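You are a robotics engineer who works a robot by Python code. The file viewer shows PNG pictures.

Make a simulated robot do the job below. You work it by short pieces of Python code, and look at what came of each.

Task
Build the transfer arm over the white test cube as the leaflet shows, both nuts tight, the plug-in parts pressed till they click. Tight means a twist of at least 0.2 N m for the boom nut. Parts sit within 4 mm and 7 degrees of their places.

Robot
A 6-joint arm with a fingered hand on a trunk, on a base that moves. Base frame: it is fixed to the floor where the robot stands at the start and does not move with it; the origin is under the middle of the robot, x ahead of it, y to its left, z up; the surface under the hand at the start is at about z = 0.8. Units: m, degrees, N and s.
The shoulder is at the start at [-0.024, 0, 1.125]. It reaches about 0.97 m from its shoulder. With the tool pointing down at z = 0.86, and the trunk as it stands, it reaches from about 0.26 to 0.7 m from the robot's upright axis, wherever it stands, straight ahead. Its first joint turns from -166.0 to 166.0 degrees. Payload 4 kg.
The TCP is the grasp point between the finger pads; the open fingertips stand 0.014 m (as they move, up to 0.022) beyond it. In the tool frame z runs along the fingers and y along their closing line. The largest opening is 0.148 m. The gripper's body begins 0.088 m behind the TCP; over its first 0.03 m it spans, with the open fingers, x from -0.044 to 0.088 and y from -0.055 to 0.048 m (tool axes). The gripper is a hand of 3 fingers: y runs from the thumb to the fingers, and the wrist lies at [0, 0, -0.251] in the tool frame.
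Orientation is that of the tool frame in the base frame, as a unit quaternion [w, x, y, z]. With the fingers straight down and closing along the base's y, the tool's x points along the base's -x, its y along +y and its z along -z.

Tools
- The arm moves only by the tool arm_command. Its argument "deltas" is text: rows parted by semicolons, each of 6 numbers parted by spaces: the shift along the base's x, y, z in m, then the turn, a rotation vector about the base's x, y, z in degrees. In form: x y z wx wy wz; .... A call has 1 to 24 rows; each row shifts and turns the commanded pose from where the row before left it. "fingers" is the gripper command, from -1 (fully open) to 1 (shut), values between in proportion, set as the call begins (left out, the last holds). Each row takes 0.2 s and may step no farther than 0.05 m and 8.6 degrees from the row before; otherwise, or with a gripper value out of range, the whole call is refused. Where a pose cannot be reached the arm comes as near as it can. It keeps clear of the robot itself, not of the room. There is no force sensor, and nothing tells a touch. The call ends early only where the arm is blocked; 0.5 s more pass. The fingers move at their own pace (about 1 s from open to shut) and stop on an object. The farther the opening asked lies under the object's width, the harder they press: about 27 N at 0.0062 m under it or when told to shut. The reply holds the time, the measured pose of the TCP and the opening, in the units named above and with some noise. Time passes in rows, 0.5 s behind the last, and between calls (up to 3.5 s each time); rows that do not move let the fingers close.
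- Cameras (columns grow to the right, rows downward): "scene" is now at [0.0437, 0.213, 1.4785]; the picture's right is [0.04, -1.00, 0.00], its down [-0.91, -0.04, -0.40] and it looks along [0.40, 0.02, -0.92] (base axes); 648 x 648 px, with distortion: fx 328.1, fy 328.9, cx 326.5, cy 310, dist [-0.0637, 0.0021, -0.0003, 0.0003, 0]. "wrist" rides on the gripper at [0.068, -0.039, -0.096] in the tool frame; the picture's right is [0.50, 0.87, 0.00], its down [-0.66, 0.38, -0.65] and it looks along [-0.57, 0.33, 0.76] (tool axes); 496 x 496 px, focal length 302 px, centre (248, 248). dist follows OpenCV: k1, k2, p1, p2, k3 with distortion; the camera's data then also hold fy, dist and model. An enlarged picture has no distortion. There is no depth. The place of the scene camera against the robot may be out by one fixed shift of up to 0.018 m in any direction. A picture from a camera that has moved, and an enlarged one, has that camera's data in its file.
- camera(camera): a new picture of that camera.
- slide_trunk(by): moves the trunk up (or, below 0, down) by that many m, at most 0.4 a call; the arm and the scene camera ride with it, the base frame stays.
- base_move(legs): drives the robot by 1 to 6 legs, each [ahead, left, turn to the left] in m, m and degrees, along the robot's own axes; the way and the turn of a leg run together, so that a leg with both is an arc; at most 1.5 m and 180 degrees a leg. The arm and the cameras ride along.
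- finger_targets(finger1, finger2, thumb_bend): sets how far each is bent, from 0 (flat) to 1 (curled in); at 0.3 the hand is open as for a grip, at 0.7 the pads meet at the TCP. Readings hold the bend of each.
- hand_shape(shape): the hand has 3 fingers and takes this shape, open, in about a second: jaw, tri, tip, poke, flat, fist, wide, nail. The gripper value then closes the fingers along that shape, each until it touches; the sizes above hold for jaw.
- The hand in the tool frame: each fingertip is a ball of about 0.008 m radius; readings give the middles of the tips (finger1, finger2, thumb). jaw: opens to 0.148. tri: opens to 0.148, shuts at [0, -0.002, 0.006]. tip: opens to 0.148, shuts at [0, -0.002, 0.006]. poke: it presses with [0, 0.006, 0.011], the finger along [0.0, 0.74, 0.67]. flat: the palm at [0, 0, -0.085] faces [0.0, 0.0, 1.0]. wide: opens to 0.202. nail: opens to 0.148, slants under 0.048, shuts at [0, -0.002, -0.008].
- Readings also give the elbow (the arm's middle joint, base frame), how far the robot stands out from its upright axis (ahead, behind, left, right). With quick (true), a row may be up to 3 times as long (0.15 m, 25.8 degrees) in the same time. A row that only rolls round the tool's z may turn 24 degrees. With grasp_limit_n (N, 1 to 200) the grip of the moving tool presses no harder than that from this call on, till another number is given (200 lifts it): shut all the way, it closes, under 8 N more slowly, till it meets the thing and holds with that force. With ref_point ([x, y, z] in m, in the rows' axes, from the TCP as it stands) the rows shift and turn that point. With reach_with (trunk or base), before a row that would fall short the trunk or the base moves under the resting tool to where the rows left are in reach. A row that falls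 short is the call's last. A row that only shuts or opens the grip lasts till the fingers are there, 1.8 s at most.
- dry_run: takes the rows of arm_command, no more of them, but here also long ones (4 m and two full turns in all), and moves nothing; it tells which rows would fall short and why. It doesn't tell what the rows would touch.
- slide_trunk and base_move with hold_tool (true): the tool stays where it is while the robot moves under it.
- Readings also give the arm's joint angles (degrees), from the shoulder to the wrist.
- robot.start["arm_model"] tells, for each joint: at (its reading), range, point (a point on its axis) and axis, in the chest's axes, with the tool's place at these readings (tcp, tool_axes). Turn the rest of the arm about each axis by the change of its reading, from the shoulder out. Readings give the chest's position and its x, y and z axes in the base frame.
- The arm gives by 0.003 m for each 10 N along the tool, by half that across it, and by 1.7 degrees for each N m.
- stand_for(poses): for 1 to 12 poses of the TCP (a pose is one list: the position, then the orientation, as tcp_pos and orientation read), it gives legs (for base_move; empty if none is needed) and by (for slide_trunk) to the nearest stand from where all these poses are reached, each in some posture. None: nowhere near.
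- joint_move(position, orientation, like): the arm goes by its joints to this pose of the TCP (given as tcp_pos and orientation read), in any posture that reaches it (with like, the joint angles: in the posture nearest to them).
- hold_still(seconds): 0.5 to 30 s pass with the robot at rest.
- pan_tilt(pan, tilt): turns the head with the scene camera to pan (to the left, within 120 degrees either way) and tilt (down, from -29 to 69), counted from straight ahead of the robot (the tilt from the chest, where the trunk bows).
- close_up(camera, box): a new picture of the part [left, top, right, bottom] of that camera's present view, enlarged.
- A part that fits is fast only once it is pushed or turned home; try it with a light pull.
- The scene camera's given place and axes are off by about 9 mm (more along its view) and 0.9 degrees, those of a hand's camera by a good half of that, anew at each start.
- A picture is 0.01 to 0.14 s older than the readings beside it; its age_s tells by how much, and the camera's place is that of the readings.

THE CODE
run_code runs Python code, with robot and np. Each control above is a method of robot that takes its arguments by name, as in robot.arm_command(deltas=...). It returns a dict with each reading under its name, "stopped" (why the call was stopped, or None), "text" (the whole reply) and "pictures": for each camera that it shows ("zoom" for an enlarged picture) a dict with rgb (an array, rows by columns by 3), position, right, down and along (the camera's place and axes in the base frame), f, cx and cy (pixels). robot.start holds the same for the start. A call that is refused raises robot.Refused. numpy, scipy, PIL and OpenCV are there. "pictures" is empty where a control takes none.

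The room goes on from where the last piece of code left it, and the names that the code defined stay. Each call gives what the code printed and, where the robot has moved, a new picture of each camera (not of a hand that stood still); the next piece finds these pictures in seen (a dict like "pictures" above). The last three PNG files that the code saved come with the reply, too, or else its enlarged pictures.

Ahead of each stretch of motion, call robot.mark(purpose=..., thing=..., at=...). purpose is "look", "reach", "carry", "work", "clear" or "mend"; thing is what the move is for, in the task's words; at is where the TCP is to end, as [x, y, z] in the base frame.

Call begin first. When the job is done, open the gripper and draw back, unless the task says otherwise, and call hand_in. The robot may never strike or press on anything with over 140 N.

Request:
begin()

```text
The code runs in /workdir/runs/start0.
clock: 0.0
tcp_pos: [0.3115, 0.3402, 1.0645]
orientation: [0.0, 0.0, 1.0, 0.0]
width: 0.1479
shape: jaw
bend: [0.3, 0.3, 0.3]
fingertips: [[0.0716, 0.0402, 0.0059], [-0.0711, 0.0413, 0.0061], [-0.0005, -0.0816, 0.006]]
joint angles: [-47.9, 15.0, 0.0, 101.4, -6.6, 58.7, -38.9]
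elbow: [0.1086, 0.1008, 1.4616]
trunk travel left (down, up): [-0.275, 0.042]
robot x, y, heading: [-0.0001, -0.0001, 0.2]
stands out: [0.395, 0.278, 0.399, 0.26]
chest position: [-0.0535, 0.0009, 1.1304]
chest axes: [[0.9912, 0.0, -0.1322], [0.0, 1.0, 0.0], [0.1322, 0.0, 0.9912]]
head pan, tilt: [2.4, 66.3]
at 0 s; pictures: scene, wrist
```

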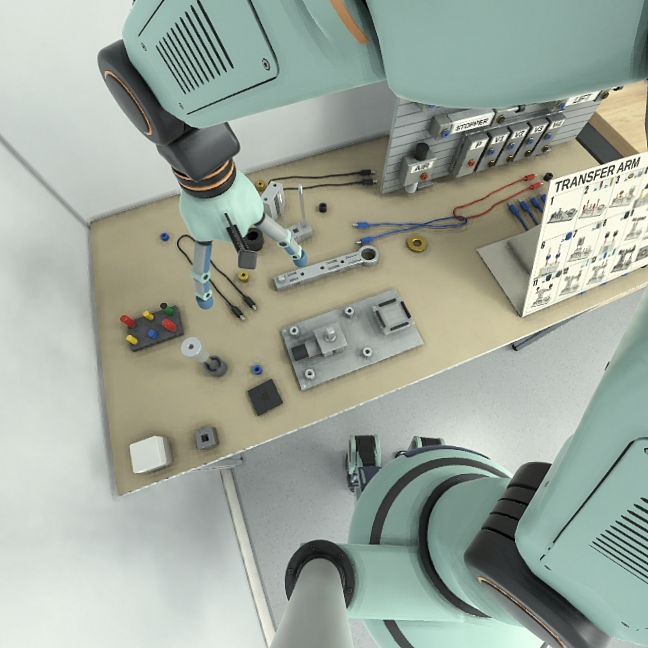

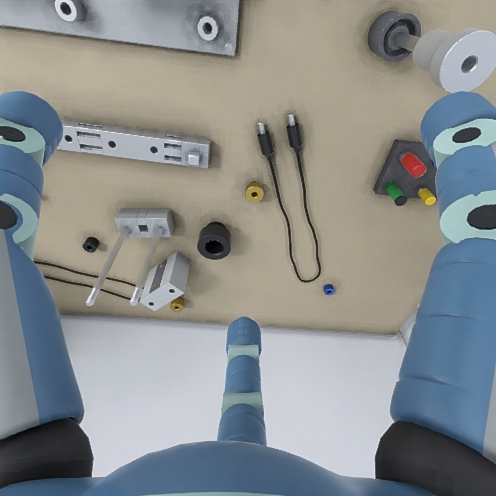

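```python
from PIL import Image
print(robot.start.keys())
print(robot.start["arm_model"])
for k,v in robot.start['pictures'].items():
    print(k,{a:b for a,b in v.items() if a!='rgb'})
r=robot.close_up(camera="scene", box=[510,140,648,320])
print(r['text'])
r=robot.close_up(camera="scene", box=[260,260,440,420])
r=robot.close_up(camera="scene", box=[110,320,300,500])
```

```text
dict_keys(['stopped', 'text', 'clock', 'tcp_pos', 'orientation', 'width', 'shape', 'bend', 'fingertips', 'joint angles', 'elbow', 'trunk travel left (down, up)', 'robot x, y, heading', 'stands out', 'chest position', 'chest axes', 'head pan, tilt', 'pictures', 'arm_model'])
{'at': [-47.95, 14.97, 0.0, 101.35, -6.61, 58.73, -38.86], 'range': [[-164.0, 164.0], [-84.0, 118.0], [0.0, 0.0], [2.0, 147.0], [-164.0, 164.0], [-115.0, 115.0], [-172.0, 172.0]], 'point': [[0.03, 0.0, -0.1675], [0.03, 0.0, 0.0], [0.0494, 0.0215, 0.1085], [0.1194, 0.0991, 0.3519], [0.1971, 0.1852, 0.3369], [0.3382, 0.3416, 0.2327], [0.3474, 0.3416, 0.1633]], 'axis': [[0.0, 0.0, -1.0], [-0.7425, 0.6698, 0.0], [0.0, 0.0, 0.0], [-0.7425, 0.6698, 0.0], [0.6004, 0.6655, -0.4434], [-0.7718, 0.6275, -0.1032], [0.1325, 0.0001, -0.9912]], 'slides': [False, False, False, False, False, False, False], 'tcp': [0.3714, 0.3416, -0.0158], 'tool_axes': [[-0.9912, 0.0001, -0.1325], [0.0001, 1.0, 0.0001], [0.1325, 0.0001, -0.9912]]}
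scene {'position': array([0.0437, 0.213 , 1.4785]), 'right': array([ 0.0421, -0.9991,  0.    ]), 'down': array([-0.9145, -0.0385, -0.4027]), 'along': array([ 0.4024,  0.0169, -0.9153]), 'f': 328.1, 'cx': 326.5, 'cy': 310.0, 'fy': 328.9, 'dist': array([-0.0637,  0.0021, -0.0003,  0.0003,  0.    ]), 'model': 'radial', 'age_s': 0.048}
wrist {'position': array([0.2428, 0.3033, 1.1613]), 'right': array([-0.4993,  0.8664, -0.0012]), 'down': array([0.6553, 0.3785, 0.6537]), 'along': array([ 0.5668,  0.3256, -0.7567]), 'f': 301.8, 'cx': 248.0, 'cy': 248.0, 'age_s': 0.038}
3.29 times; it has an f, cx and cy of its own
at 0 s; pictures: 002_zoom.png, 003_zoom.png, 004_zoom.png
```

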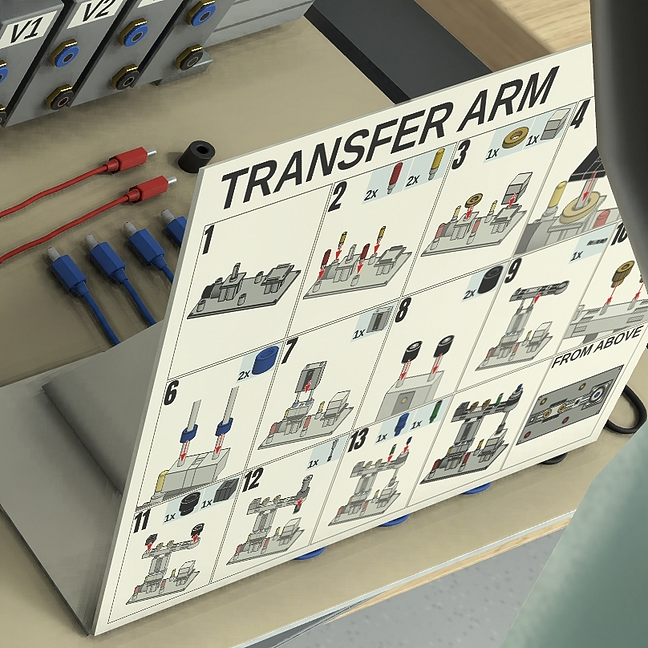

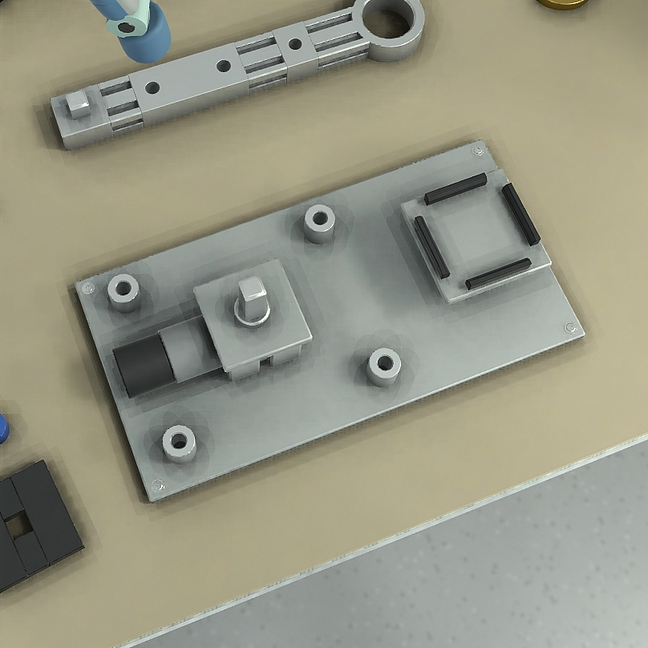

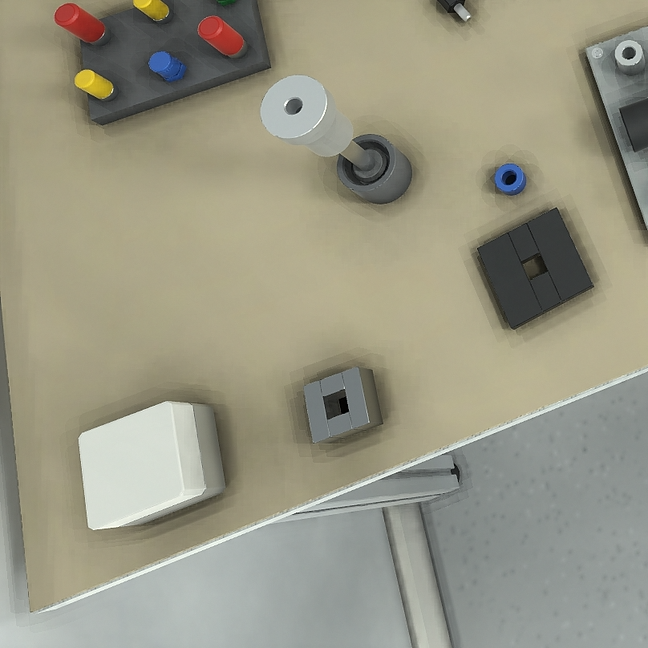

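```python
robot.mark(purpose="look", thing="leaflet", at=[0.3115,0.3402,1.0645])
r=robot.pan_tilt(pan=-40, tilt=48)
print(r['text'])
```

```text
clock: 1.5
tcp_pos: [0.3115, 0.3402, 1.0645]
orientation: [0.0, 0.0, 1.0, 0.0]
width: 0.1479
shape: jaw
bend: [0.3, 0.3, 0.3]
fingertips: [[0.0716, 0.0402, 0.0059], [-0.0711, 0.0413, 0.0061], [-0.0005, -0.0816, 0.006]]
joint angles: [-47.9, 15.0, 0.0, 101.4, -6.6, 58.7, -38.9]
elbow: [0.1086, 0.1008, 1.4616]
trunk travel left (down, up): [-0.275, 0.042]
robot x, y, heading: [-0.0001, -0.0001, 0.2]
stands out: [0.395, 0.278, 0.399, 0.26]
chest position: [-0.0535, 0.0009, 1.1304]
chest axes: [[0.9912, 0.0, -0.1322], [0.0, 1.0, 0.0], [0.1322, 0.0, 0.9912]]
head pan, tilt: [-40.0, 48.0]
at 1 s; pictures: scene, wrist
```

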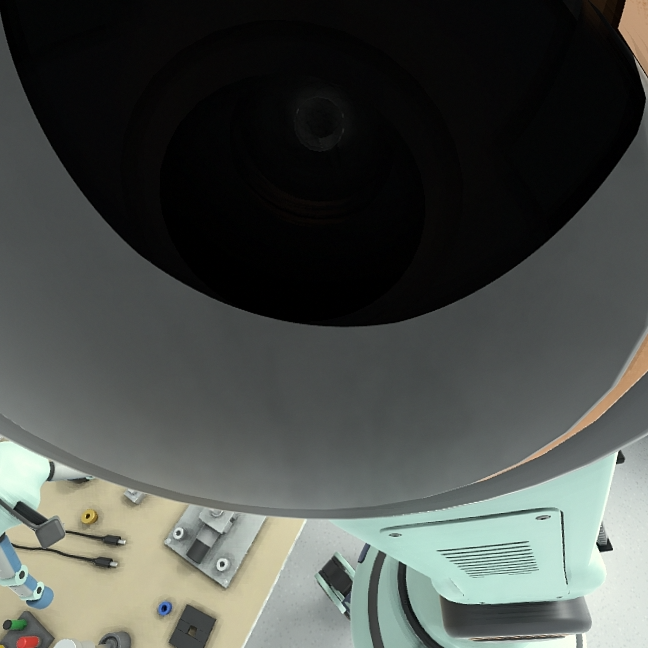

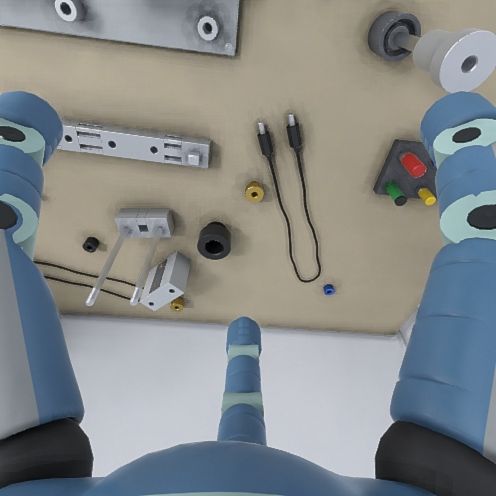

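```python
for k,v in seen.items():
    print(k,{a:b for a,b in v.items() if a!='rgb'})
import os
print(os.listdir('.'))
```

```text
scene {'position': array([0.0484, 0.1461, 1.5059]), 'right': array([-0.643 , -0.7659,  0.    ]), 'down': array([-0.5694,  0.478 , -0.6688]), 'along': array([ 0.5122, -0.43  , -0.7435]), 'f': 328.1, 'cx': 326.5, 'cy': 310.0, 'fy': 328.9, 'dist': array([-0.0637,  0.0021, -0.0003,  0.0003,  0.    ]), 'model': 'radial', 'age_s': 0.031}
wrist {'position': array([0.2428, 0.3033, 1.1614]), 'right': array([-0.4993,  0.8664, -0.0012]), 'down': array([0.6553, 0.3785, 0.6537]), 'along': array([ 0.5668,  0.3256, -0.7567]), 'f': 301.8, 'cx': 248.0, 'cy': 248.0, 'age_s': 0.054}
['now.json', '.link', '.new', '.mark', '.shown', 'printed.txt', 'pics']
at 1 s; pictures: none, as the robot has not moved
```

```python
robot.mark(purpose="look", thing="leaflet", at=[0.3115,0.3402,1.0645])
r=robot.pan_tilt(pan=-12, tilt=69)
print({a:b for a,b in r['pictures']['scene'].items() if a!='rgb'} if r['pictures'] else None)
```

```text
None
at 3 s; pictures: scene, wrist
```

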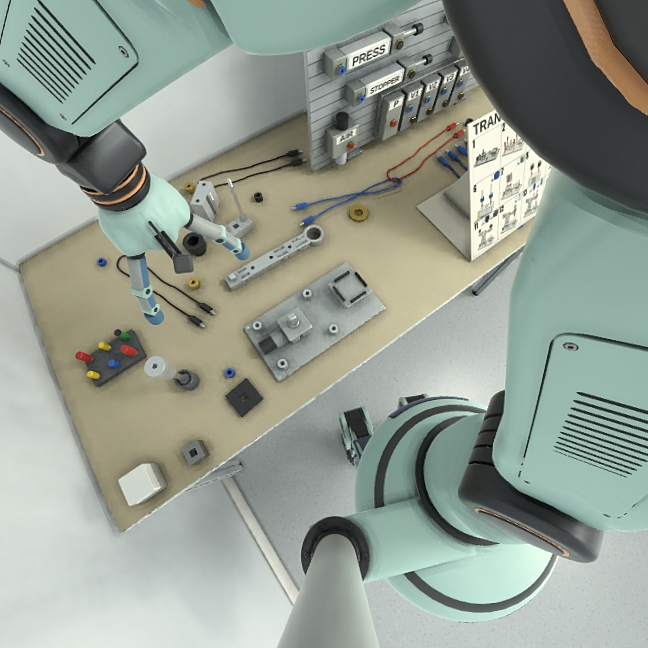

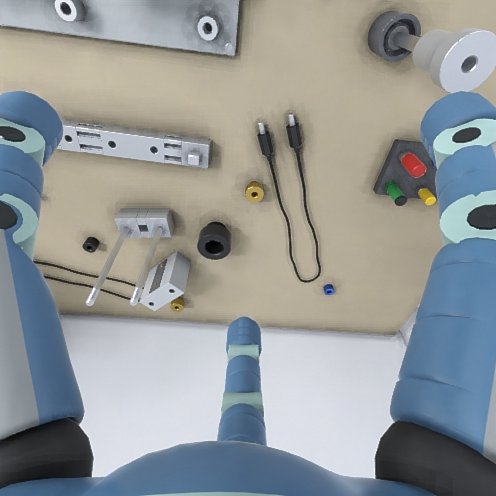

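```python
import cv2, pickle
from scipy.spatial.transform import Rotation as Rot
np.set_printoptions(precision=4, suppress=True, linewidth=160)
def ray(p,u,v):
    if 'dist' in p and p.get('dist') is not None and np.any(p['dist']):
        K=np.array([[p['f'],0,p['cx']],[0,p.get('fy',p['f']),p['cy']],[0,0,1]])
        x,y=cv2.undistortPoints(np.array([[[u,v]]],float),K,np.array(p['dist']))[0,0]
    else:
        x=(u-p['cx'])/p['f']; y=(v-p['cy'])/p.get('fy',p['f'])
    d=p['right']*x+p['down']*y+p['along']
    return d/np.linalg.norm(d)
def hit(p,u,v,z):
    d=ray(p,u,v); o=p['position']; return o+d*(z-o[2])/d[2]
def proj(p,X):
    X=np.atleast_2d(np.array(X,float))-p['position']
    x=X@p['right']/(X@p['along']); y=X@p['down']/(X@p['along'])
    if 'dist' in p and p.get('dist') is not None and np.any(p['dist']):
        k1,k2,p1,p2,k3=p['dist']; r2=x*x+y*y; s=1+k1*r2+k2*r2**2+k3*r2**3
        x,y=x*s+2*p1*x*y+p2*(r2+2*x*x), y*s+p1*(r2+2*y*y)+2*p2*x*y
    return np.stack([x*p['f']+p['cx'],y*p.get('fy',p['f'])+p['cy']],1)
def tri(obs):
    A=np.zeros((3,3));b=np.zeros(3)
    for p,u,v in obs:
        d=ray(p,u,v);M=np.eye(3)-np.outer(d,d);A+=M;b+=M@p['position']
    X=np.linalg.solve(A,b)
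    res=[np.linalg.norm(np.cross(ray(p,u,v),X-p['position'])) for p,u,v in obs]
    return X,np.array(res)
P={}
P['s0']=robot.start['pictures']['scene'];P['w0']=robot.start['pictures']['wrist'];P['s1']=seen['scene']
def zoom(name,cam,box):
    r=robot.close_up(camera=cam,box=[int(b) for b in box]); P[name]=r['pictures']['zoom']; return P[name]
zoom('s1_a','scene',[170,160,280,270])
zoom('s1_b','scene',[60,310,170,420])
zoom('s1_c','scene',[215,195,335,315])
print({a:b for a,b in P['s1_a'].items() if a!='rgb'})
for n,uv in dict(cornerNL=(118,493),edgeR=(640,297),plate1=(302,390),plate2=(424,342),plate3=(395,290),plate4=(279,330),cube=(150,457),farL=(90,224),leafL=(523,316)).items():
    print(n,hit(P['s0'],*uv,0.8))
```

```text
{'position': array([0.0378, 0.1961, 1.4754]), 'right': array([-0.2074, -0.9783,  0.    ]), 'down': array([-0.912 ,  0.1933, -0.3617]), 'along': array([ 0.3539, -0.075 , -0.9323]), 'f': 1854.9, 'cx': 911.4, 'cy': 872.5, 'age_s': 0.022}
cornerNL [-0.0515  0.6036  0.8   ]
edgeR [ 0.4089 -0.5426  0.8   ]
plate1 [0.1614 0.2682 0.8   ]
plate2 [0.275 0.01  0.8  ]
plate3 [0.3994 0.0683 0.8   ]
plate4 [0.2896 0.3281 0.8   ]
cube [0.0166 0.555  0.8   ]
farL [0.5656 0.868  0.8   ]
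leafL [ 0.3459 -0.2254  0.8   ]
at 3 s; pictures: 009_zoom.png, 010_zoom.png, 011_zoom.png
```

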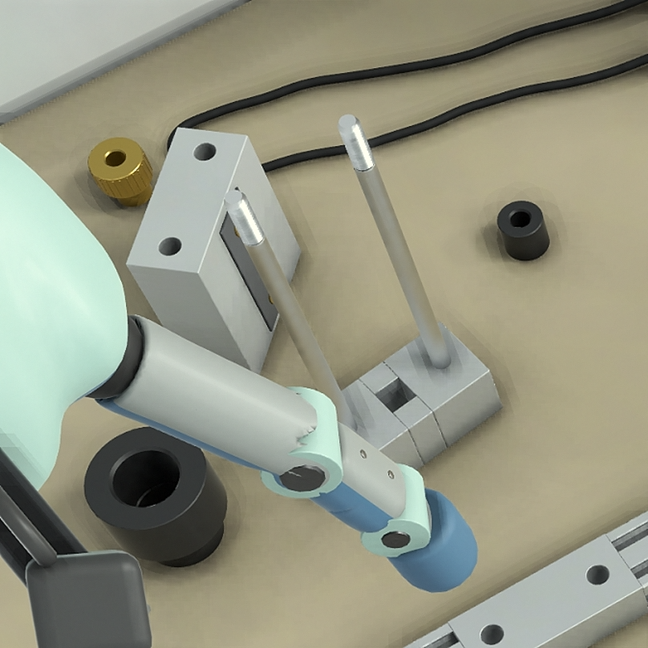

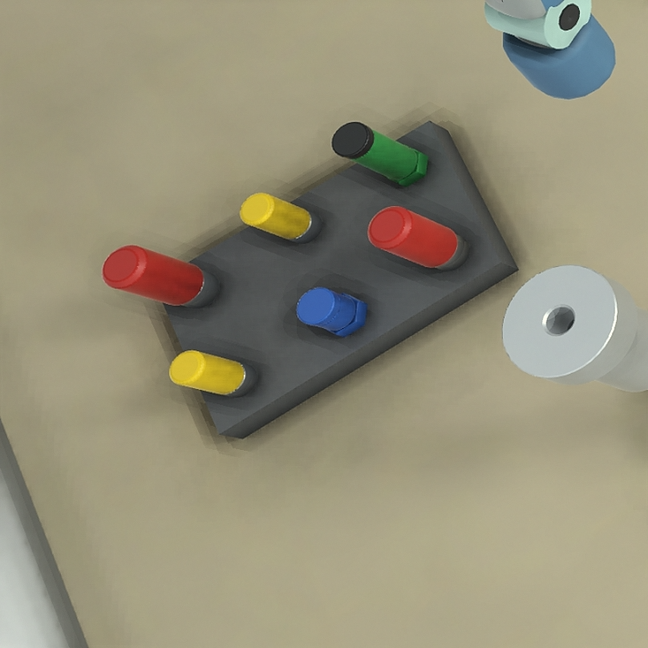

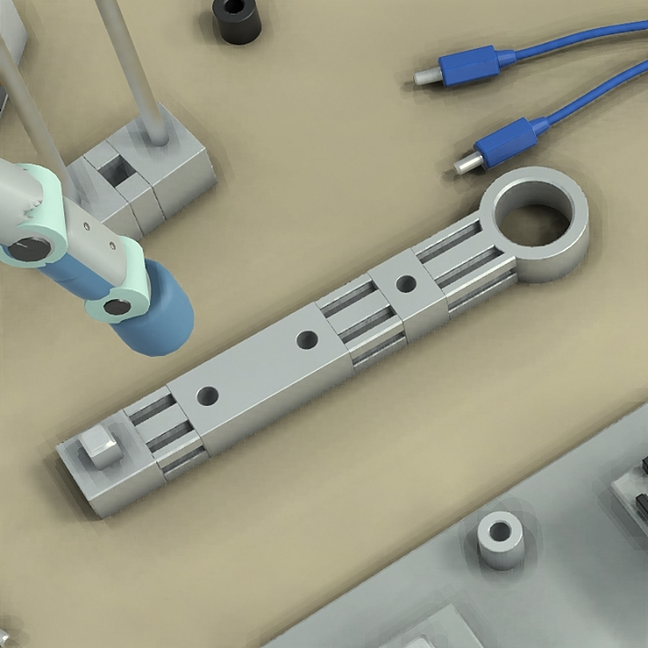

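```python
print(os.listdir('pics'))
zoom('s1_l1','scene',[462,100,552,190])
zoom('s1_l2','scene',[462,175,552,265])
im=np.array(Image.open('pics/002_zoom.png').convert('RGB')) if os.path.exists('pics/002_zoom.png') else None
if im is not None:
    src=np.float32([[203,225],[572,103],[500,540],[108,619]])
    src=np.float32([[203,225],[572,103],[410,507],[108,619]])
    # panel grid corners: (col,row) units
    pts=np.float32([[203,225],[332,184],[452,143],[572,103],[169,383],[288,339],[135,510],[108,619]])
    grid=np.float32([[0,0],[1,0],[2,0],[3,0],[0,1],[1,1],[0,2],[0,3]])*[300,330]+[20,120]
    H,_=cv2.findHomography(pts,np.float32(grid))
    out=cv2.warpPerspective(im,H,(1560,1140),flags=cv2.INTER_CUBIC)
    Image.fromarray(out).save('leaf0.png')
    Image.fromarray(P['s1_l1']['rgb']).save('l1.png');Image.fromarray(P['s1_l2']['rgb']).save('l2.png')
```

```text
['011_zoom.png', '001_scene.png', '004_zoom.png', '000_scene.png', '003_zoom.json', '006_scene.png', '002_zoom.json', '000_wrist.json', '000_scene.json', '001_wrist.json', '011_zoom.json', '010_zoom.json', '001_wrist.png', '008_wrist.png', '009_zoom.png', '000_wrist.png', '006_wrist.png', '006_scene.json', '008_wrist.json', '006_wrist.json', '008_scene.png', '004_zoom.json', '010_zoom.png', '008_scene.json', '003_zoom.png', '009_zoom.json', '002_zoom.png', '001_scene.json']
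at 3 s; pictures: leaf0.png, l1.png, l2.png
```

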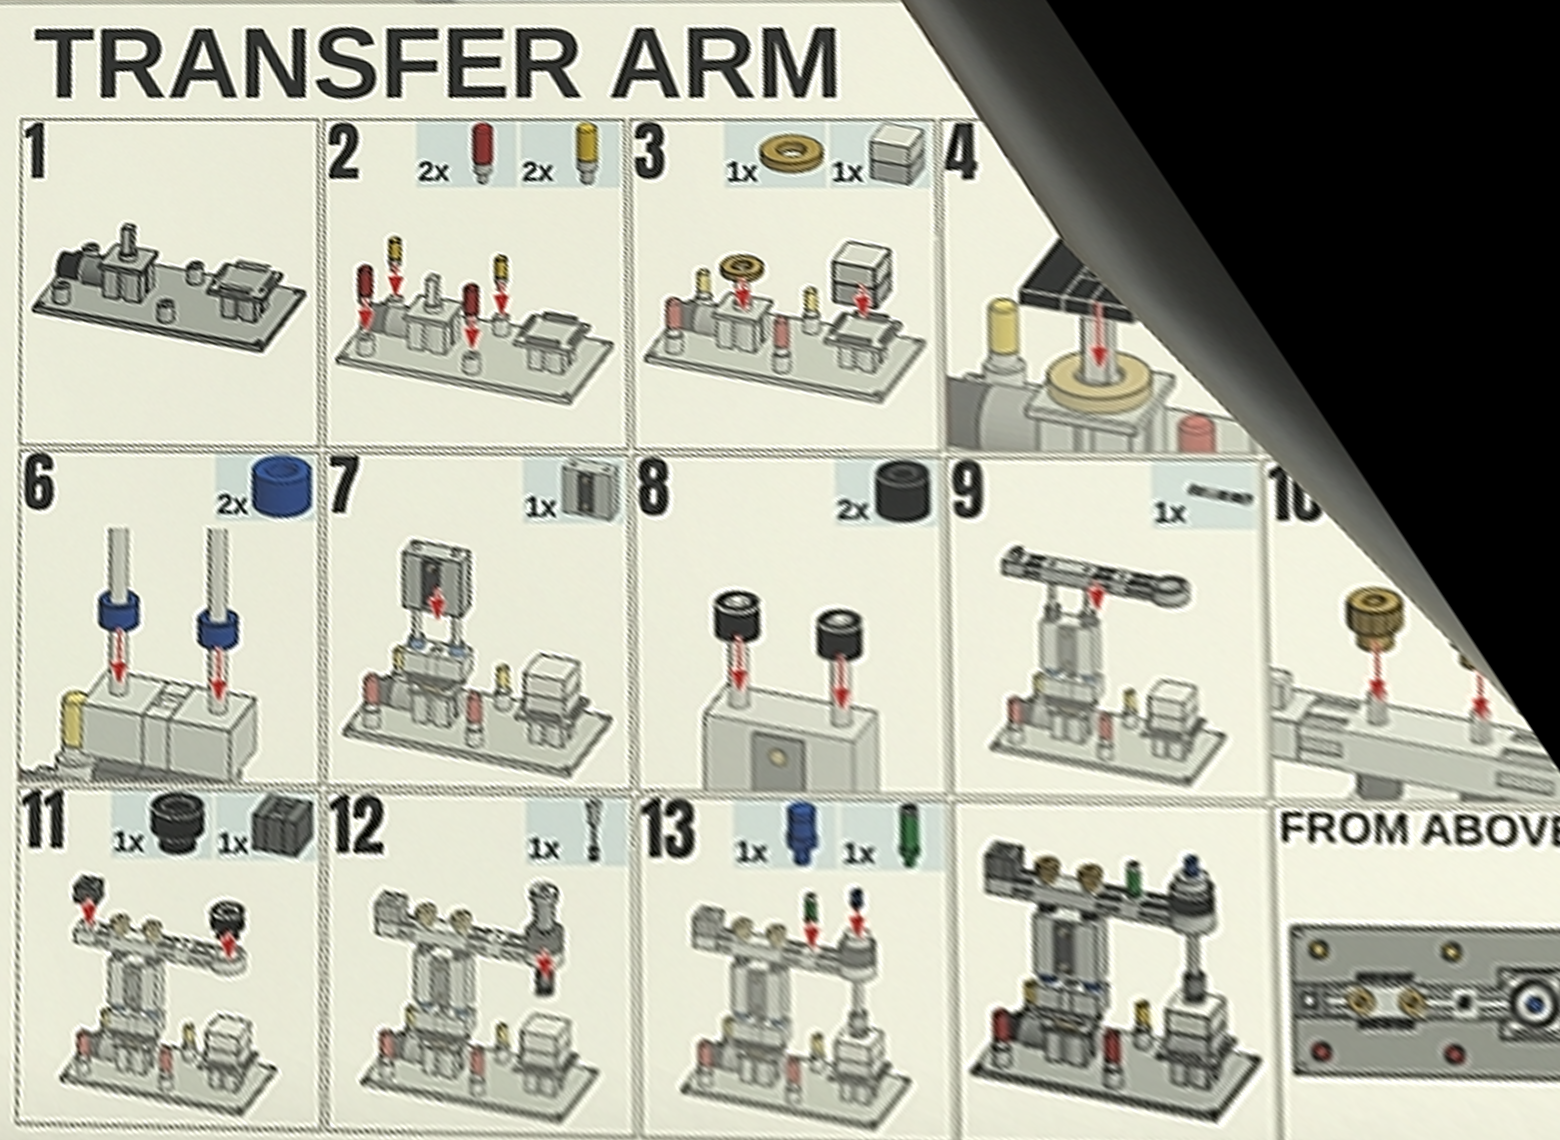

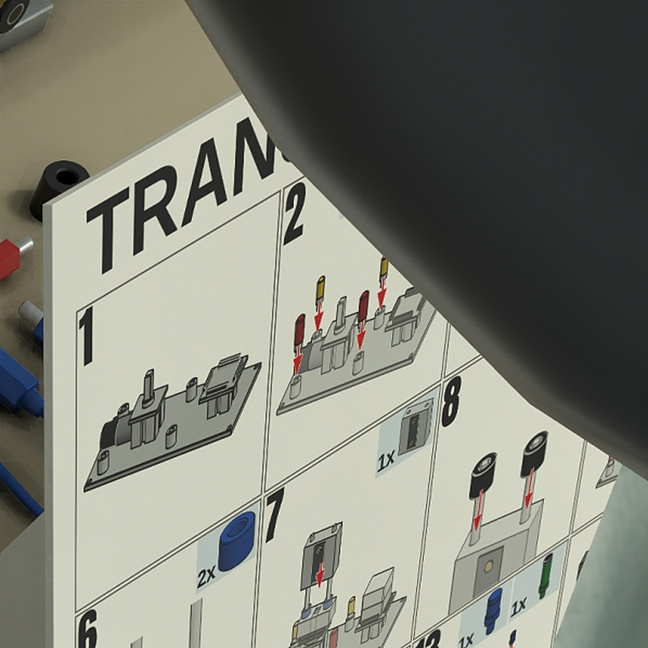

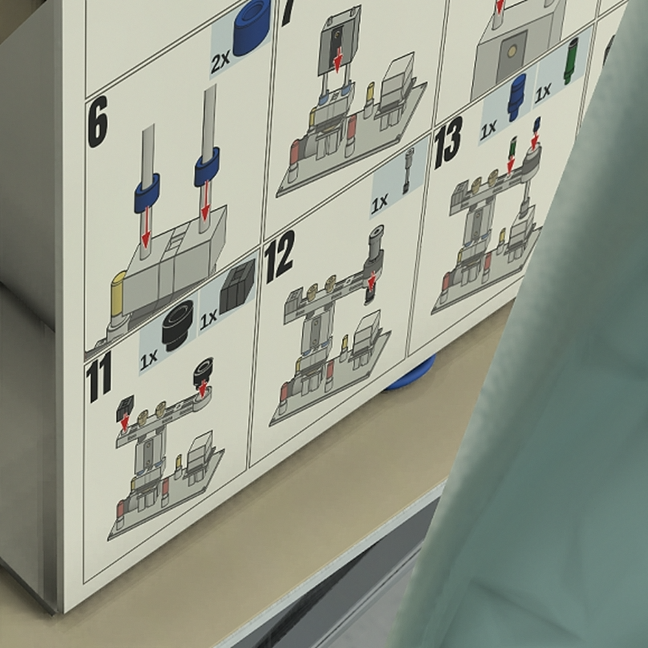

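```python
zoom('w0_a','wrist',[360,125,460,225])
zoom('w0_b','wrist',[70,190,200,320])
zoom('w0_c','wrist',[360,0,496,136])
```

```text
at 3 s; pictures: 014_zoom.png, 015_zoom.png, 016_zoom.png
```

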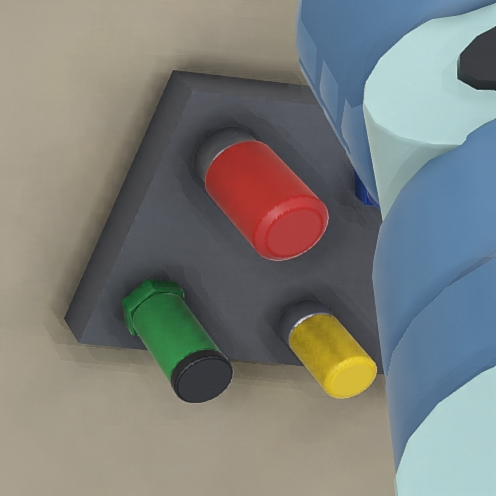

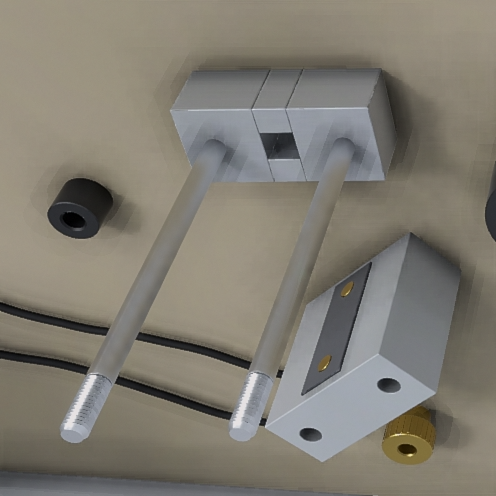

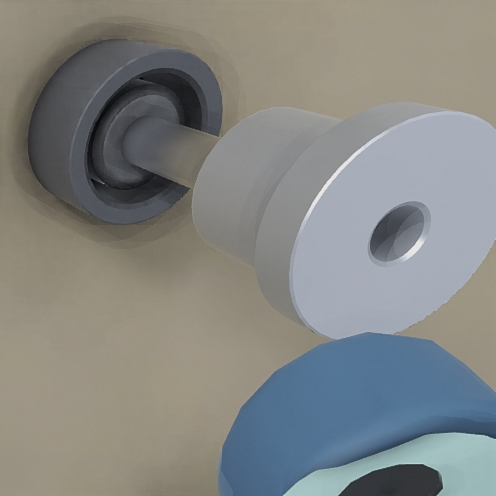

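```python
zoom('w0_d','wrist',[180,170,280,270])
zoom('w0_e','wrist',[160,0,250,90])
zoom('w0_f','wrist',[55,70,225,240])
```

```text
at 3 s; pictures: 017_zoom.png, 018_zoom.png, 019_zoom.png
```

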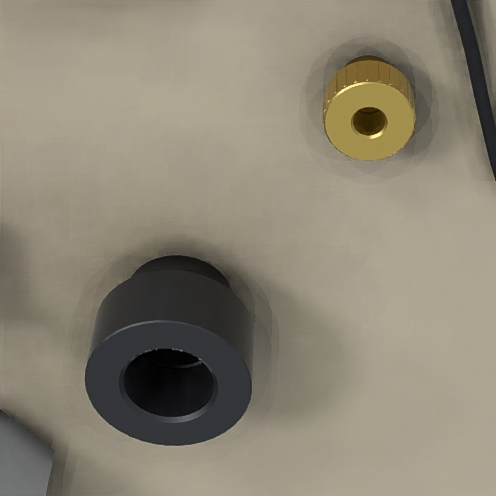

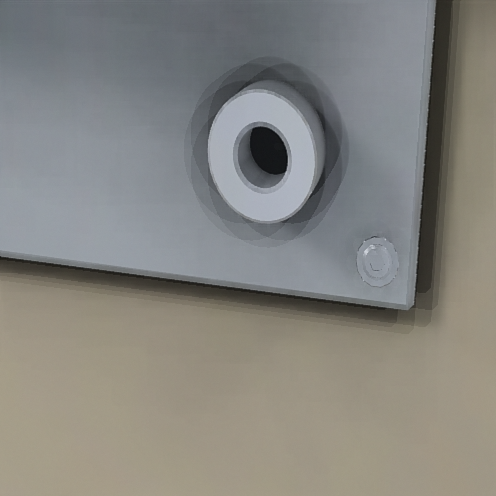

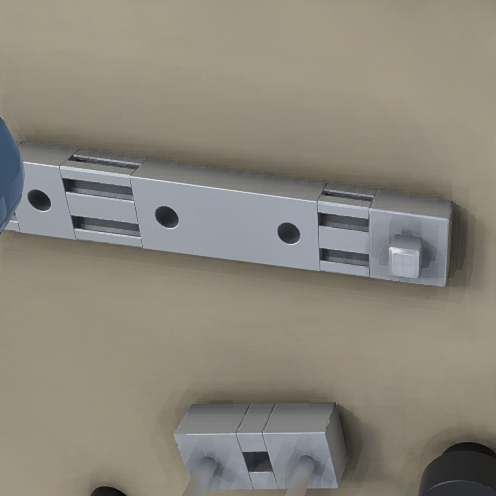

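```python
zoom('s1_d','scene',[240,280,345,385])
zoom('s1_e','scene',[290,250,395,355])
zoom('s1_f','scene',[135,330,270,465])
```

```text
at 3 s; pictures: 020_zoom.png, 021_zoom.png, 022_zoom.png
```

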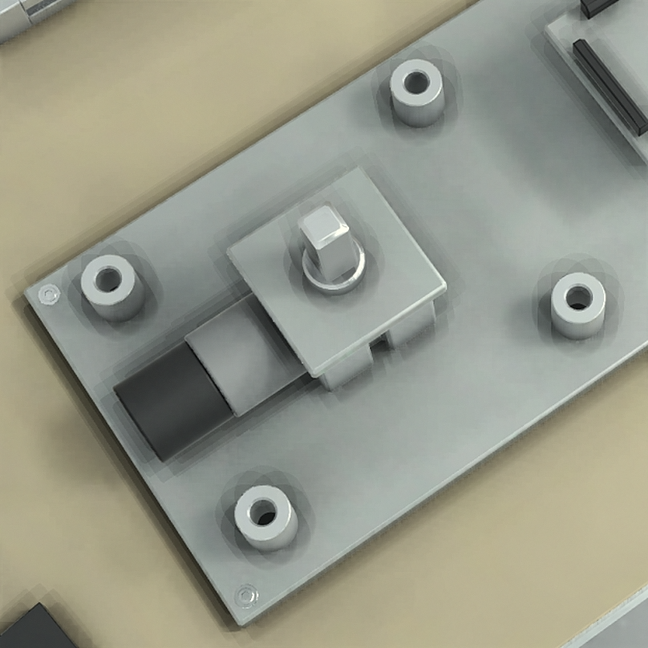

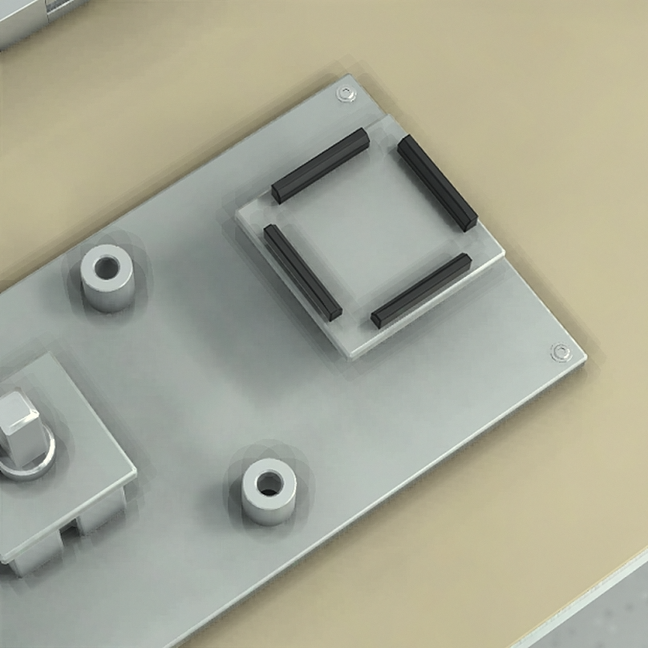

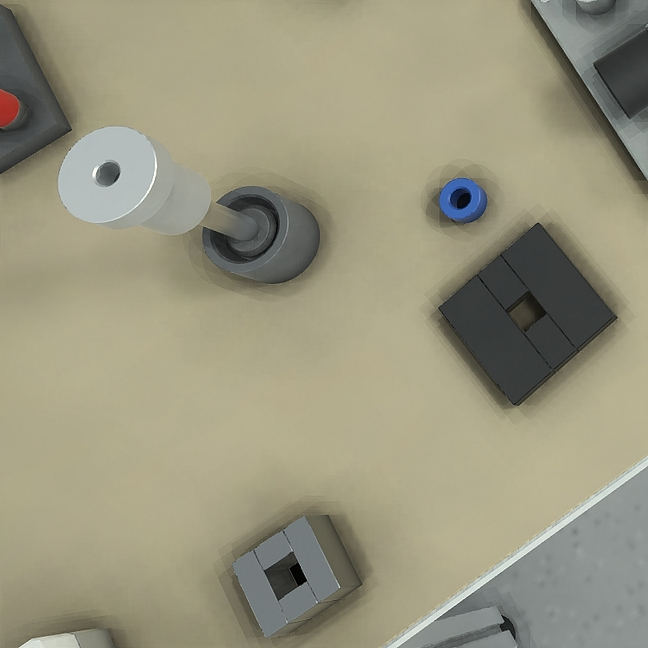

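```python
F={
'sockFL':[('w0_e',262,155),('s1_d',108,279)],
'screwFL':[('w0_e',377,261),('s1_d',49,295)],
'red1':[('w0_a',294,229),('s1_b',391,227)],
'yel1':[('w0_a',351,377),('s1_b',258,212)],
'green':[('w0_a',203,378),('s1_b',352,139)],
'suct':[('w0_c',399,234),('s1_f',106,173)],
'rodA':[('w0_b',74,435),('s1_a',348,123)],
'rodB':[('w0_b',242,435),('s1_a',234,200)],
'cylA':[('w0_b',310,434),('s1_a',205,151)],
'cylB':[('w0_b',389,385),('s1_a',170,246)],
'nutFar':[('w0_b',407,448),('s1_a',115,158)],
'blk1':[('w0_b',73,220),('s1_a',519,218)],
'bush':[('w0_d',168,385),('s1_a',146,478)],
'boomH1':[('w0_f',288,233),('s1_c',207,396)],
'boomH2':[('w0_f',166,216),('s1_c',307,340)],
'boomH3':[('w0_f',38,200),('s1_c',406,284)],
'sqhole':[('w0_b',280,146),('s1_a',394,394)],
'holderC':[('w0_a',65,320),('s1_b',447,128)],
}
for n,o in F.items():
    X,res=tri([(P[a],u,v) for a,u,v in o]); print(n,X,res)
```

```text
sockFL [0.282  0.2889 0.8305] [0.0044 0.0044]
screwFL [0.2885 0.3125 0.8087] [0.0048 0.0048]
red1 [0.2882 0.5754 0.8173] [0.0033 0.0033]
yel1 [0.3131 0.6397 0.7989] [0.0023 0.0023]
green [0.3329 0.5984 0.8062] [0.003 0.003]
suct [0.2038 0.4561 0.9288] [0.005 0.005]
rodA [0.5484 0.2872 0.9606] [0.0039 0.0039]
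rodB [0.52   0.3277 0.9639] [0.0041 0.0041]
cylA [0.6395 0.3623 0.8672] [0.0048 0.0048]
cylB [0.5904 0.3784 0.871 ] [0.0047 0.0047]
nutFar [0.7024 0.4181 0.8093] [0.005 0.005]
blk1 [0.6174 0.2461 0.8231] [0.0032 0.0032]
bush [0.4603 0.3853 0.9007] [0.0041 0.0041]
boomH1 [0.405  0.2818 0.8503] [0.0014 0.0014]
boomH2 [0.4279 0.2394 0.8397] [0.0006 0.0006]
boomH3 [0.4506 0.1945 0.832 ] [0.0003 0.0003]
sqhole [0.5143 0.3045 0.8537] [0.0025 0.0025]
holderC [0.3527 0.5891 0.7535] [0.0036 0.0036]
at 3 s; pictures: none, as the robot has not moved
```

```python
def quat_yaw(yaw):
    # tool pointing down, turned by yaw about base z from the start orientation
    R=Rot.from_euler('z',yaw,degrees=True)*Rot.from_quat([0,1,0,0])
    x,y,z,w=R.as_quat(); return [float(w),float(x),float(y),float(z)]
for nm,p in dict(nut2=[0.70,0.42,0.81],fwd=[0.8,0,0.81],fwd2=[0.85,0,0.81],fwd3=[0.75,0,0.81],fwd4=[0.70,0,0.81],near=[0.27,0,0.85],nearhi=[0.33,0,1.2],nearhi2=[0.33,0,1.12],fwd5=[0.9,0,0.81]).items():
    r=robot.stand_for(poses=[p+quat_yaw(0)])
    print(nm,r['text'])
r=robot.dry_run(deltas="0.45 -0.34 -0.25 0 0 0"); print(r['text'])
r=robot.dry_run(deltas="-0.03 0.25 -0.2 0 0 0"); print(r['text'])
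r=robot.dry_run(deltas="0.0 -0.34 0.15 0 0 0"); print(r['text'])
```

```text
nut2 legs: [[0.15, 0.15, 0.0], [0.0, 0.0, 15.0]]
by: -0.2
fwd legs: [[0.3, -0.225, 0.0], [0.0, 0.0, 15.0]]
by: -0.2
fwd2 legs: [[0.3, -0.225, 0.0], [0.0, 0.0, 15.0]]
by: -0.2
fwd3 legs: [[0.225, 0.0, 0.0], [0.0, 0.0, 15.0]]
by: -0.2
fwd4 legs: [[0.15, -0.075, 0.0]]
by: -0.1
near legs: []
by: 0.0
nearhi legs: []
by: 0.0
nearhi2 legs: []
by: 0.0
fwd5 legs: [[0.3, -0.225, 0.0], [0.0, 0.0, 15.0]]
by: -0.2
would fall short: row 1 (row 1: the arm is stretched; short by 0.087 m and 0.0 degrees; no clear posture reaches the last pose from here; it does with the base 0.2 m ahead and 0.0 to the left; it does with the tool turned by [0.0, -30.0, 0.0] degrees about the base axes; with reach_with the robot looks for a place from which the rows are in reach)
fingertips at the last pose, as now bent (base frame): [[0.691, 0.043, 0.809], [0.833, 0.043, 0.809], [0.762, -0.08, 0.809]]
every row is in reach
fingertips at the last pose, as now bent (base frame): [[0.211, 0.633, 0.859], [0.353, 0.633, 0.859], [0.282, 0.51, 0.859]]
would fall short: row 1 (row 1: the arm would meet the robot's body; short by 0.314 m and 0.0 degrees; another posture of the arm reaches the last pose; with reach_with the robot looks for a place from which the rows are in reach)
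fingertips at the last pose, as now bent (base frame): [[0.241, 0.043, 1.209], [0.383, 0.043, 1.209], [0.312, -0.08, 1.209]]
at 3 s; pictures: scene, wrist
```

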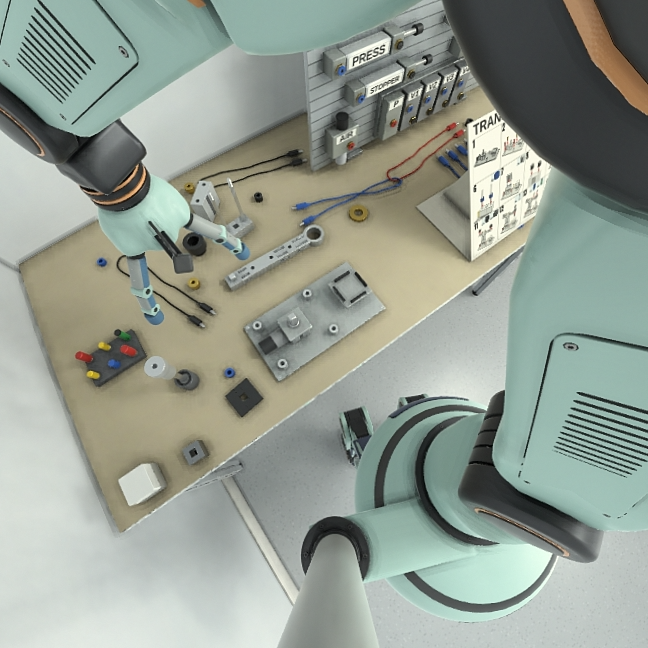

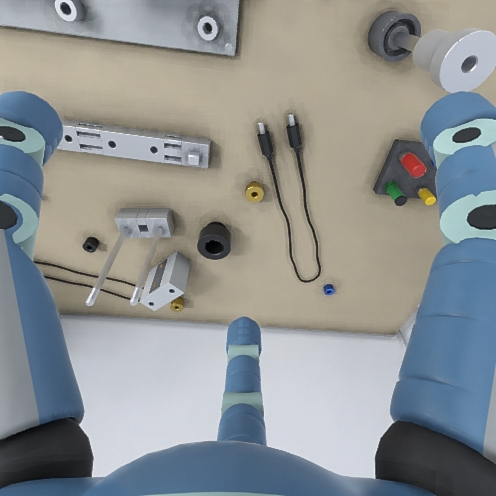

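```python
def rows_txt(rows): return "; ".join(" ".join(f"{v:.5f}" for v in r) for r in rows)
cur=np.array([0.3115,0.3402,1.0645])
for tgt in [[0.68,0,0.81],[0.70,0,0.81],[0.72,0,0.81],[0.74,0,0.81],[0.5,0.5,0.81],[0.5,-0.5,0.81],[0.52,-0.52,0.81],[0.22,0,0.85],[0.18,0,0.85]]:
    mid=np.array([0.45,0.2,0.95])
    r=robot.dry_run(deltas=rows_txt([list(mid-cur)+[0,0,0],list(np.array(tgt)-mid)+[0,0,0]])); print(tgt,r['text'].split('\n')[0][:330])
zoom('s1_body','scene',[290,350,600,648])
```

```text
[0.68, 0, 0.81] every row is in reach
[0.7, 0, 0.81] would fall short: row 2 (row 2: the arm is stretched; short by 0.005 m and 0.0 degrees; no clear posture reaches the last pose from here; it does with the base 0.1 m ahead and 0.0 to the left; it does with the tool turned by [0.0, -15.0, 0.0] degrees about the base axes; with reach_with the robot looks for a place from which the
[0.72, 0, 0.81] would fall short: row 2 (row 2: the arm is stretched; short by 0.03 m and 0.0 degrees; no clear posture reaches the last pose from here; it does with the base 0.1 m ahead and 0.0 to the left; it does with the tool turned by [21.0, -21.0, 0.0] degrees about the base axes; with reach_with the robot looks for a place from which the
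[0.74, 0, 0.81] would fall short: row 2 (row 2: the arm is stretched; short by 0.055 m and 0.0 degrees; no clear posture reaches the last pose from here; it does with the base 0.1 m ahead and 0.0 to the left; it does with the tool turned by [0.0, -30.0, 0.0] degrees about the base axes; with reach_with the robot looks for a place from which the
[0.5, 0.5, 0.81] would fall short: row 2 (row 2: the arm is stretched; short by 0.005 m and 0.0 degrees; no clear posture reaches the last pose from here; it does with the base 0.1 m ahead and 0.0 to the left; it does with the tool turned by [11.0, -11.0, 0.0] degrees about the base axes; with reach_with the robot looks for a place from which th
[0.5, -0.5, 0.81] would fall short: row 2 (row 2: the arm is stretched; short by 0.003 m and 0.0 degrees; no clear posture reaches the last pose from here; it does with the base 0.1 m ahead and 0.0 to the left; it does with the tool turned by [-11.0, -11.0, 0.0] degrees about the base axes; with reach_with the robot looks for a place from which t
[0.52, -0.52, 0.81] would fall short: row 2 (row 2: the arm is stretched; short by 0.04 m and 0.0 degrees; no clear posture reaches the last pose from here; it does with the base 0.071 m ahead and -0.071 to the left; it does with the tool turned by [-21.0, -21.0, 0.0] degrees about the base axes; with reach_with the robot looks for a place from whi
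[0.22, 0, 0.85] would fall short: row 2 (row 2: joint 3 at its end (1 is at the shoulder); short by 0.046 m and 0.0 degrees; the last pose is in reach with the trunk moved by -0.15 m; with reach_with the robot looks for a place from which the rows are in reach)
[0.18, 0, 0.85] would fall short: row 2 (row 2: joint 3 at its end (1 is at the shoulder); short by 0.091 m and 0.0 degrees; the last pose is in reach with the trunk moved by -0.25 m; with reach_with the robot looks for a place from which the rows are in reach)
at 3 s; pictures: scene, wrist, 045_zoom.png
```

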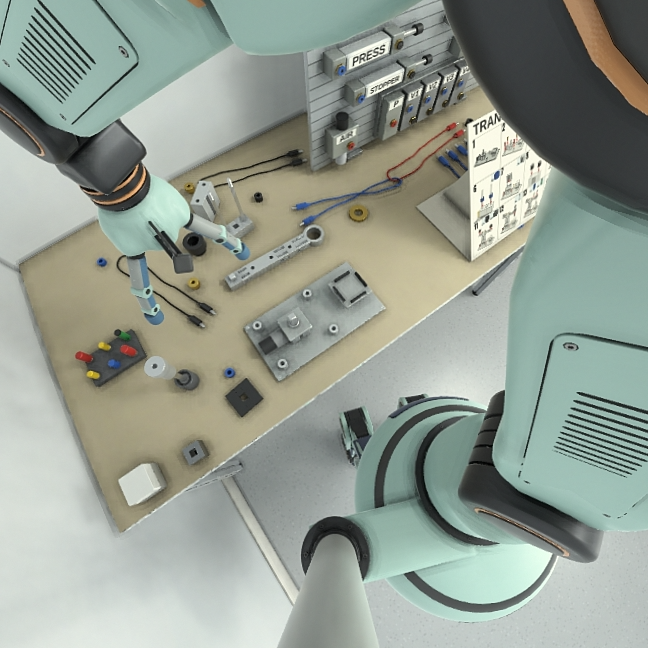

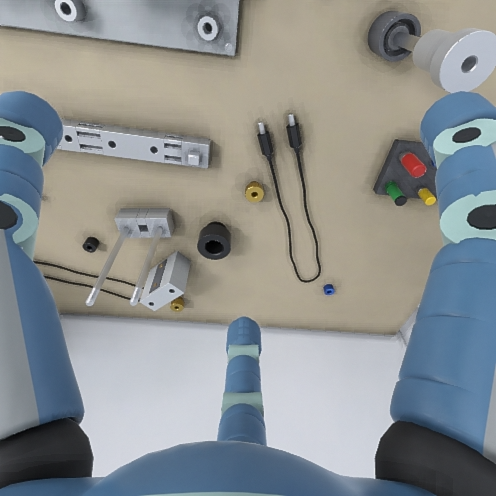

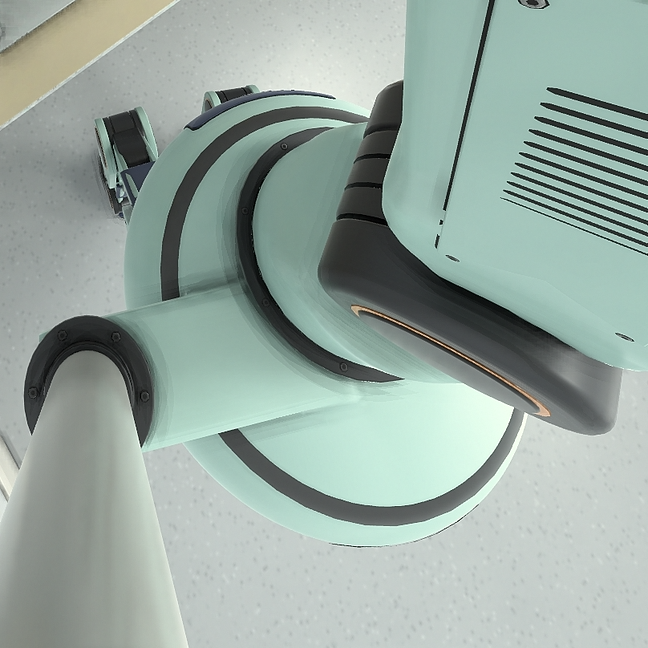

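```python
def leg_to(x,y,h,state):
    x0,y0,h0=state
    d=Rot.from_euler('z',-h0,degrees=True).apply([x-x0,y-y0,0])[:2]
    th=np.radians(h-h0)
    s=np.sinc(th/2/np.pi)
    a=Rot.from_euler('z',-th/2).apply([d[0],d[1],0])[:2]/s
    return [float(a[0]),float(a[1]),float(h-h0)]
L=leg_to(-0.092,0.146,38,[0,0,0.2]);print(L)
robot.mark(purpose="reach", thing="red pin", at=[0.3115,0.3402,1.0645])
r=robot.base_move(legs=[L],hold_tool=True)
print(r['text']); last=r
```

```text
[-0.03988081637533512, 0.17115368440977435, 37.8]
clock: 8.9
tcp_pos: [0.3045, 0.3541, 1.0648]
orientation: [0.002, -0.016, 1.0, -0.001]
width: 0.1479
shape: jaw
bend: [0.3, 0.3, 0.3]
fingertips: [[0.0716, 0.0402, 0.0059], [-0.0711, 0.0413, 0.0061], [-0.0005, -0.0816, 0.006]]
joint angles: [12.0, 11.6, 0.0, 103.1, 1.6, 57.7, -64.8]
elbow: [0.0239, 0.2111, 1.4683]
trunk travel left (down, up): [-0.275, 0.042]
robot x, y, heading: [-0.092, 0.1457, 39.5]
stands out: [0.529, 0.278, 0.343, 0.26]
chest position: [-0.1345, 0.1109, 1.1296]
chest axes: [[0.7628, 0.633, -0.1321], [-0.6386, 0.7696, 0.0002], [0.1018, 0.0842, 0.9912]]
head pan, tilt: [-12.0, 68.8]
at 9 s; pictures: scene, wrist
```

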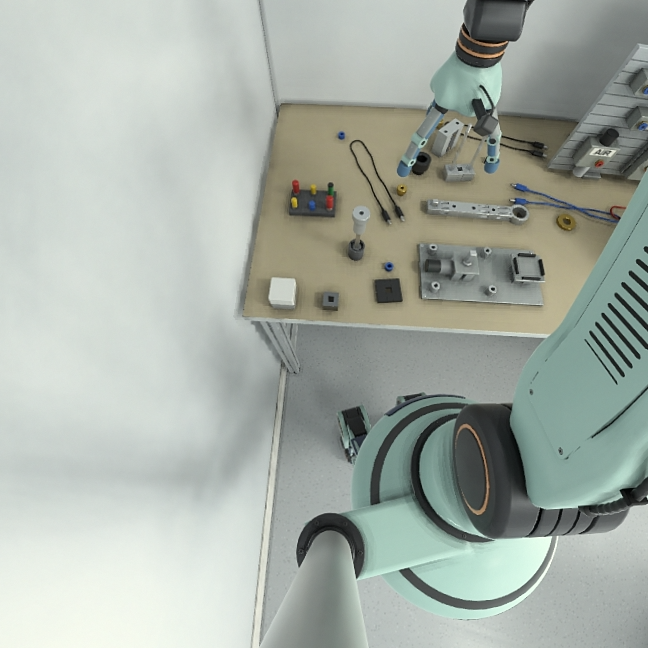

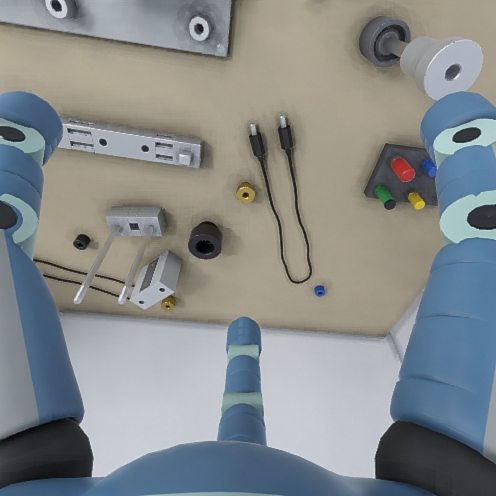

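```python
EPOCH=1
for k in P: P[k]['epoch']=0; P[k]['cam']='wrist' if k.startswith('w') else 'scene'
def zoom(name,cam,box):
    r=robot.close_up(camera=cam,box=[int(round(b)) for b in box]); p=r['pictures']['zoom']; p['epoch']=EPOCH;p['cam']=cam; P[name]=p; return p
def keep(name,cam):
    p=dict(seen[cam]); p['epoch']=EPOCH;p['cam']=cam; P[name]=p; return p
keep('s2','scene');keep('w1','wrist')
zoom('s2_a','scene',[275,145,380,250])
zoom('s2_b','scene',[410,215,515,320])
zoom('s2_c','scene',[390,105,500,215])
```

```text
at 9 s; pictures: 049_zoom.png, 050_zoom.png, 051_zoom.png
```

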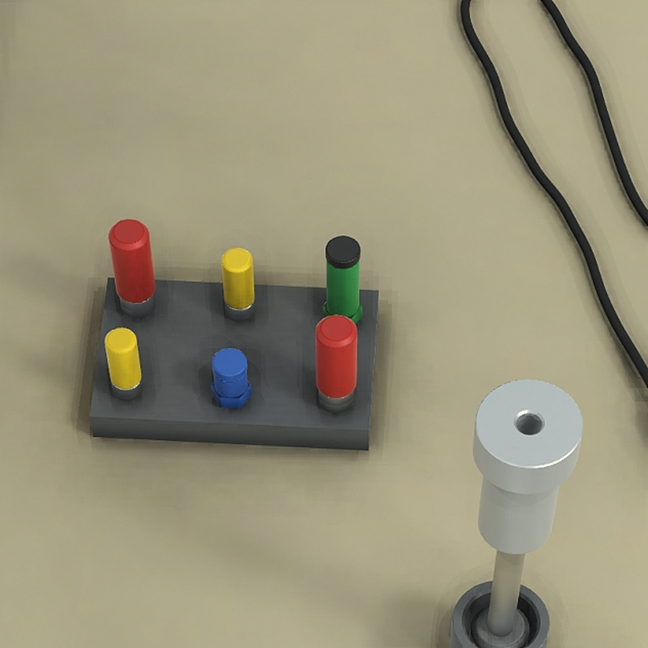

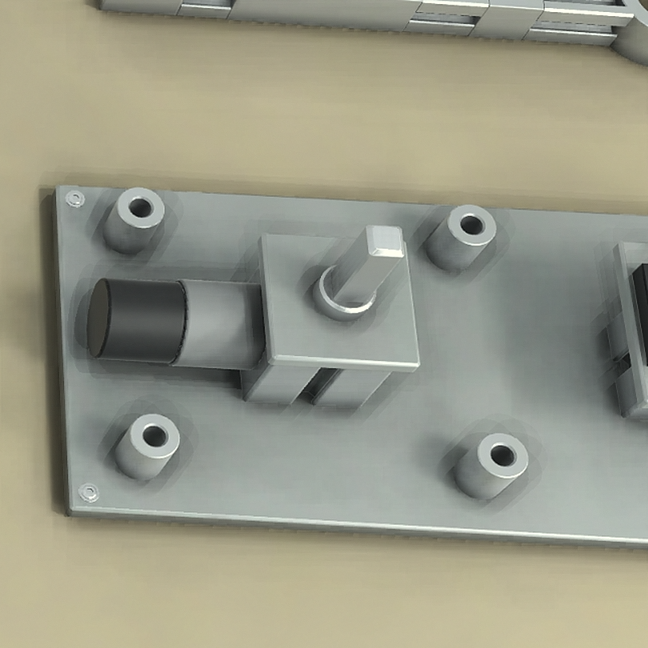

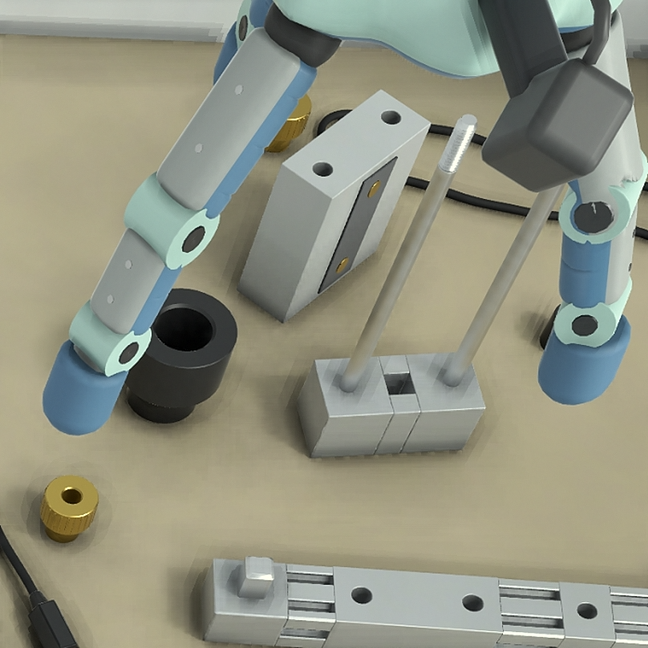

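```python
zoom('s2_d','scene',[235,230,350,345])
zoom('s2_e','scene',[485,190,590,310])
zoom('w1_a','wrist',[355,130,455,230])
```

```text
at 9 s; pictures: 052_zoom.png, 053_zoom.png, 054_zoom.png
```

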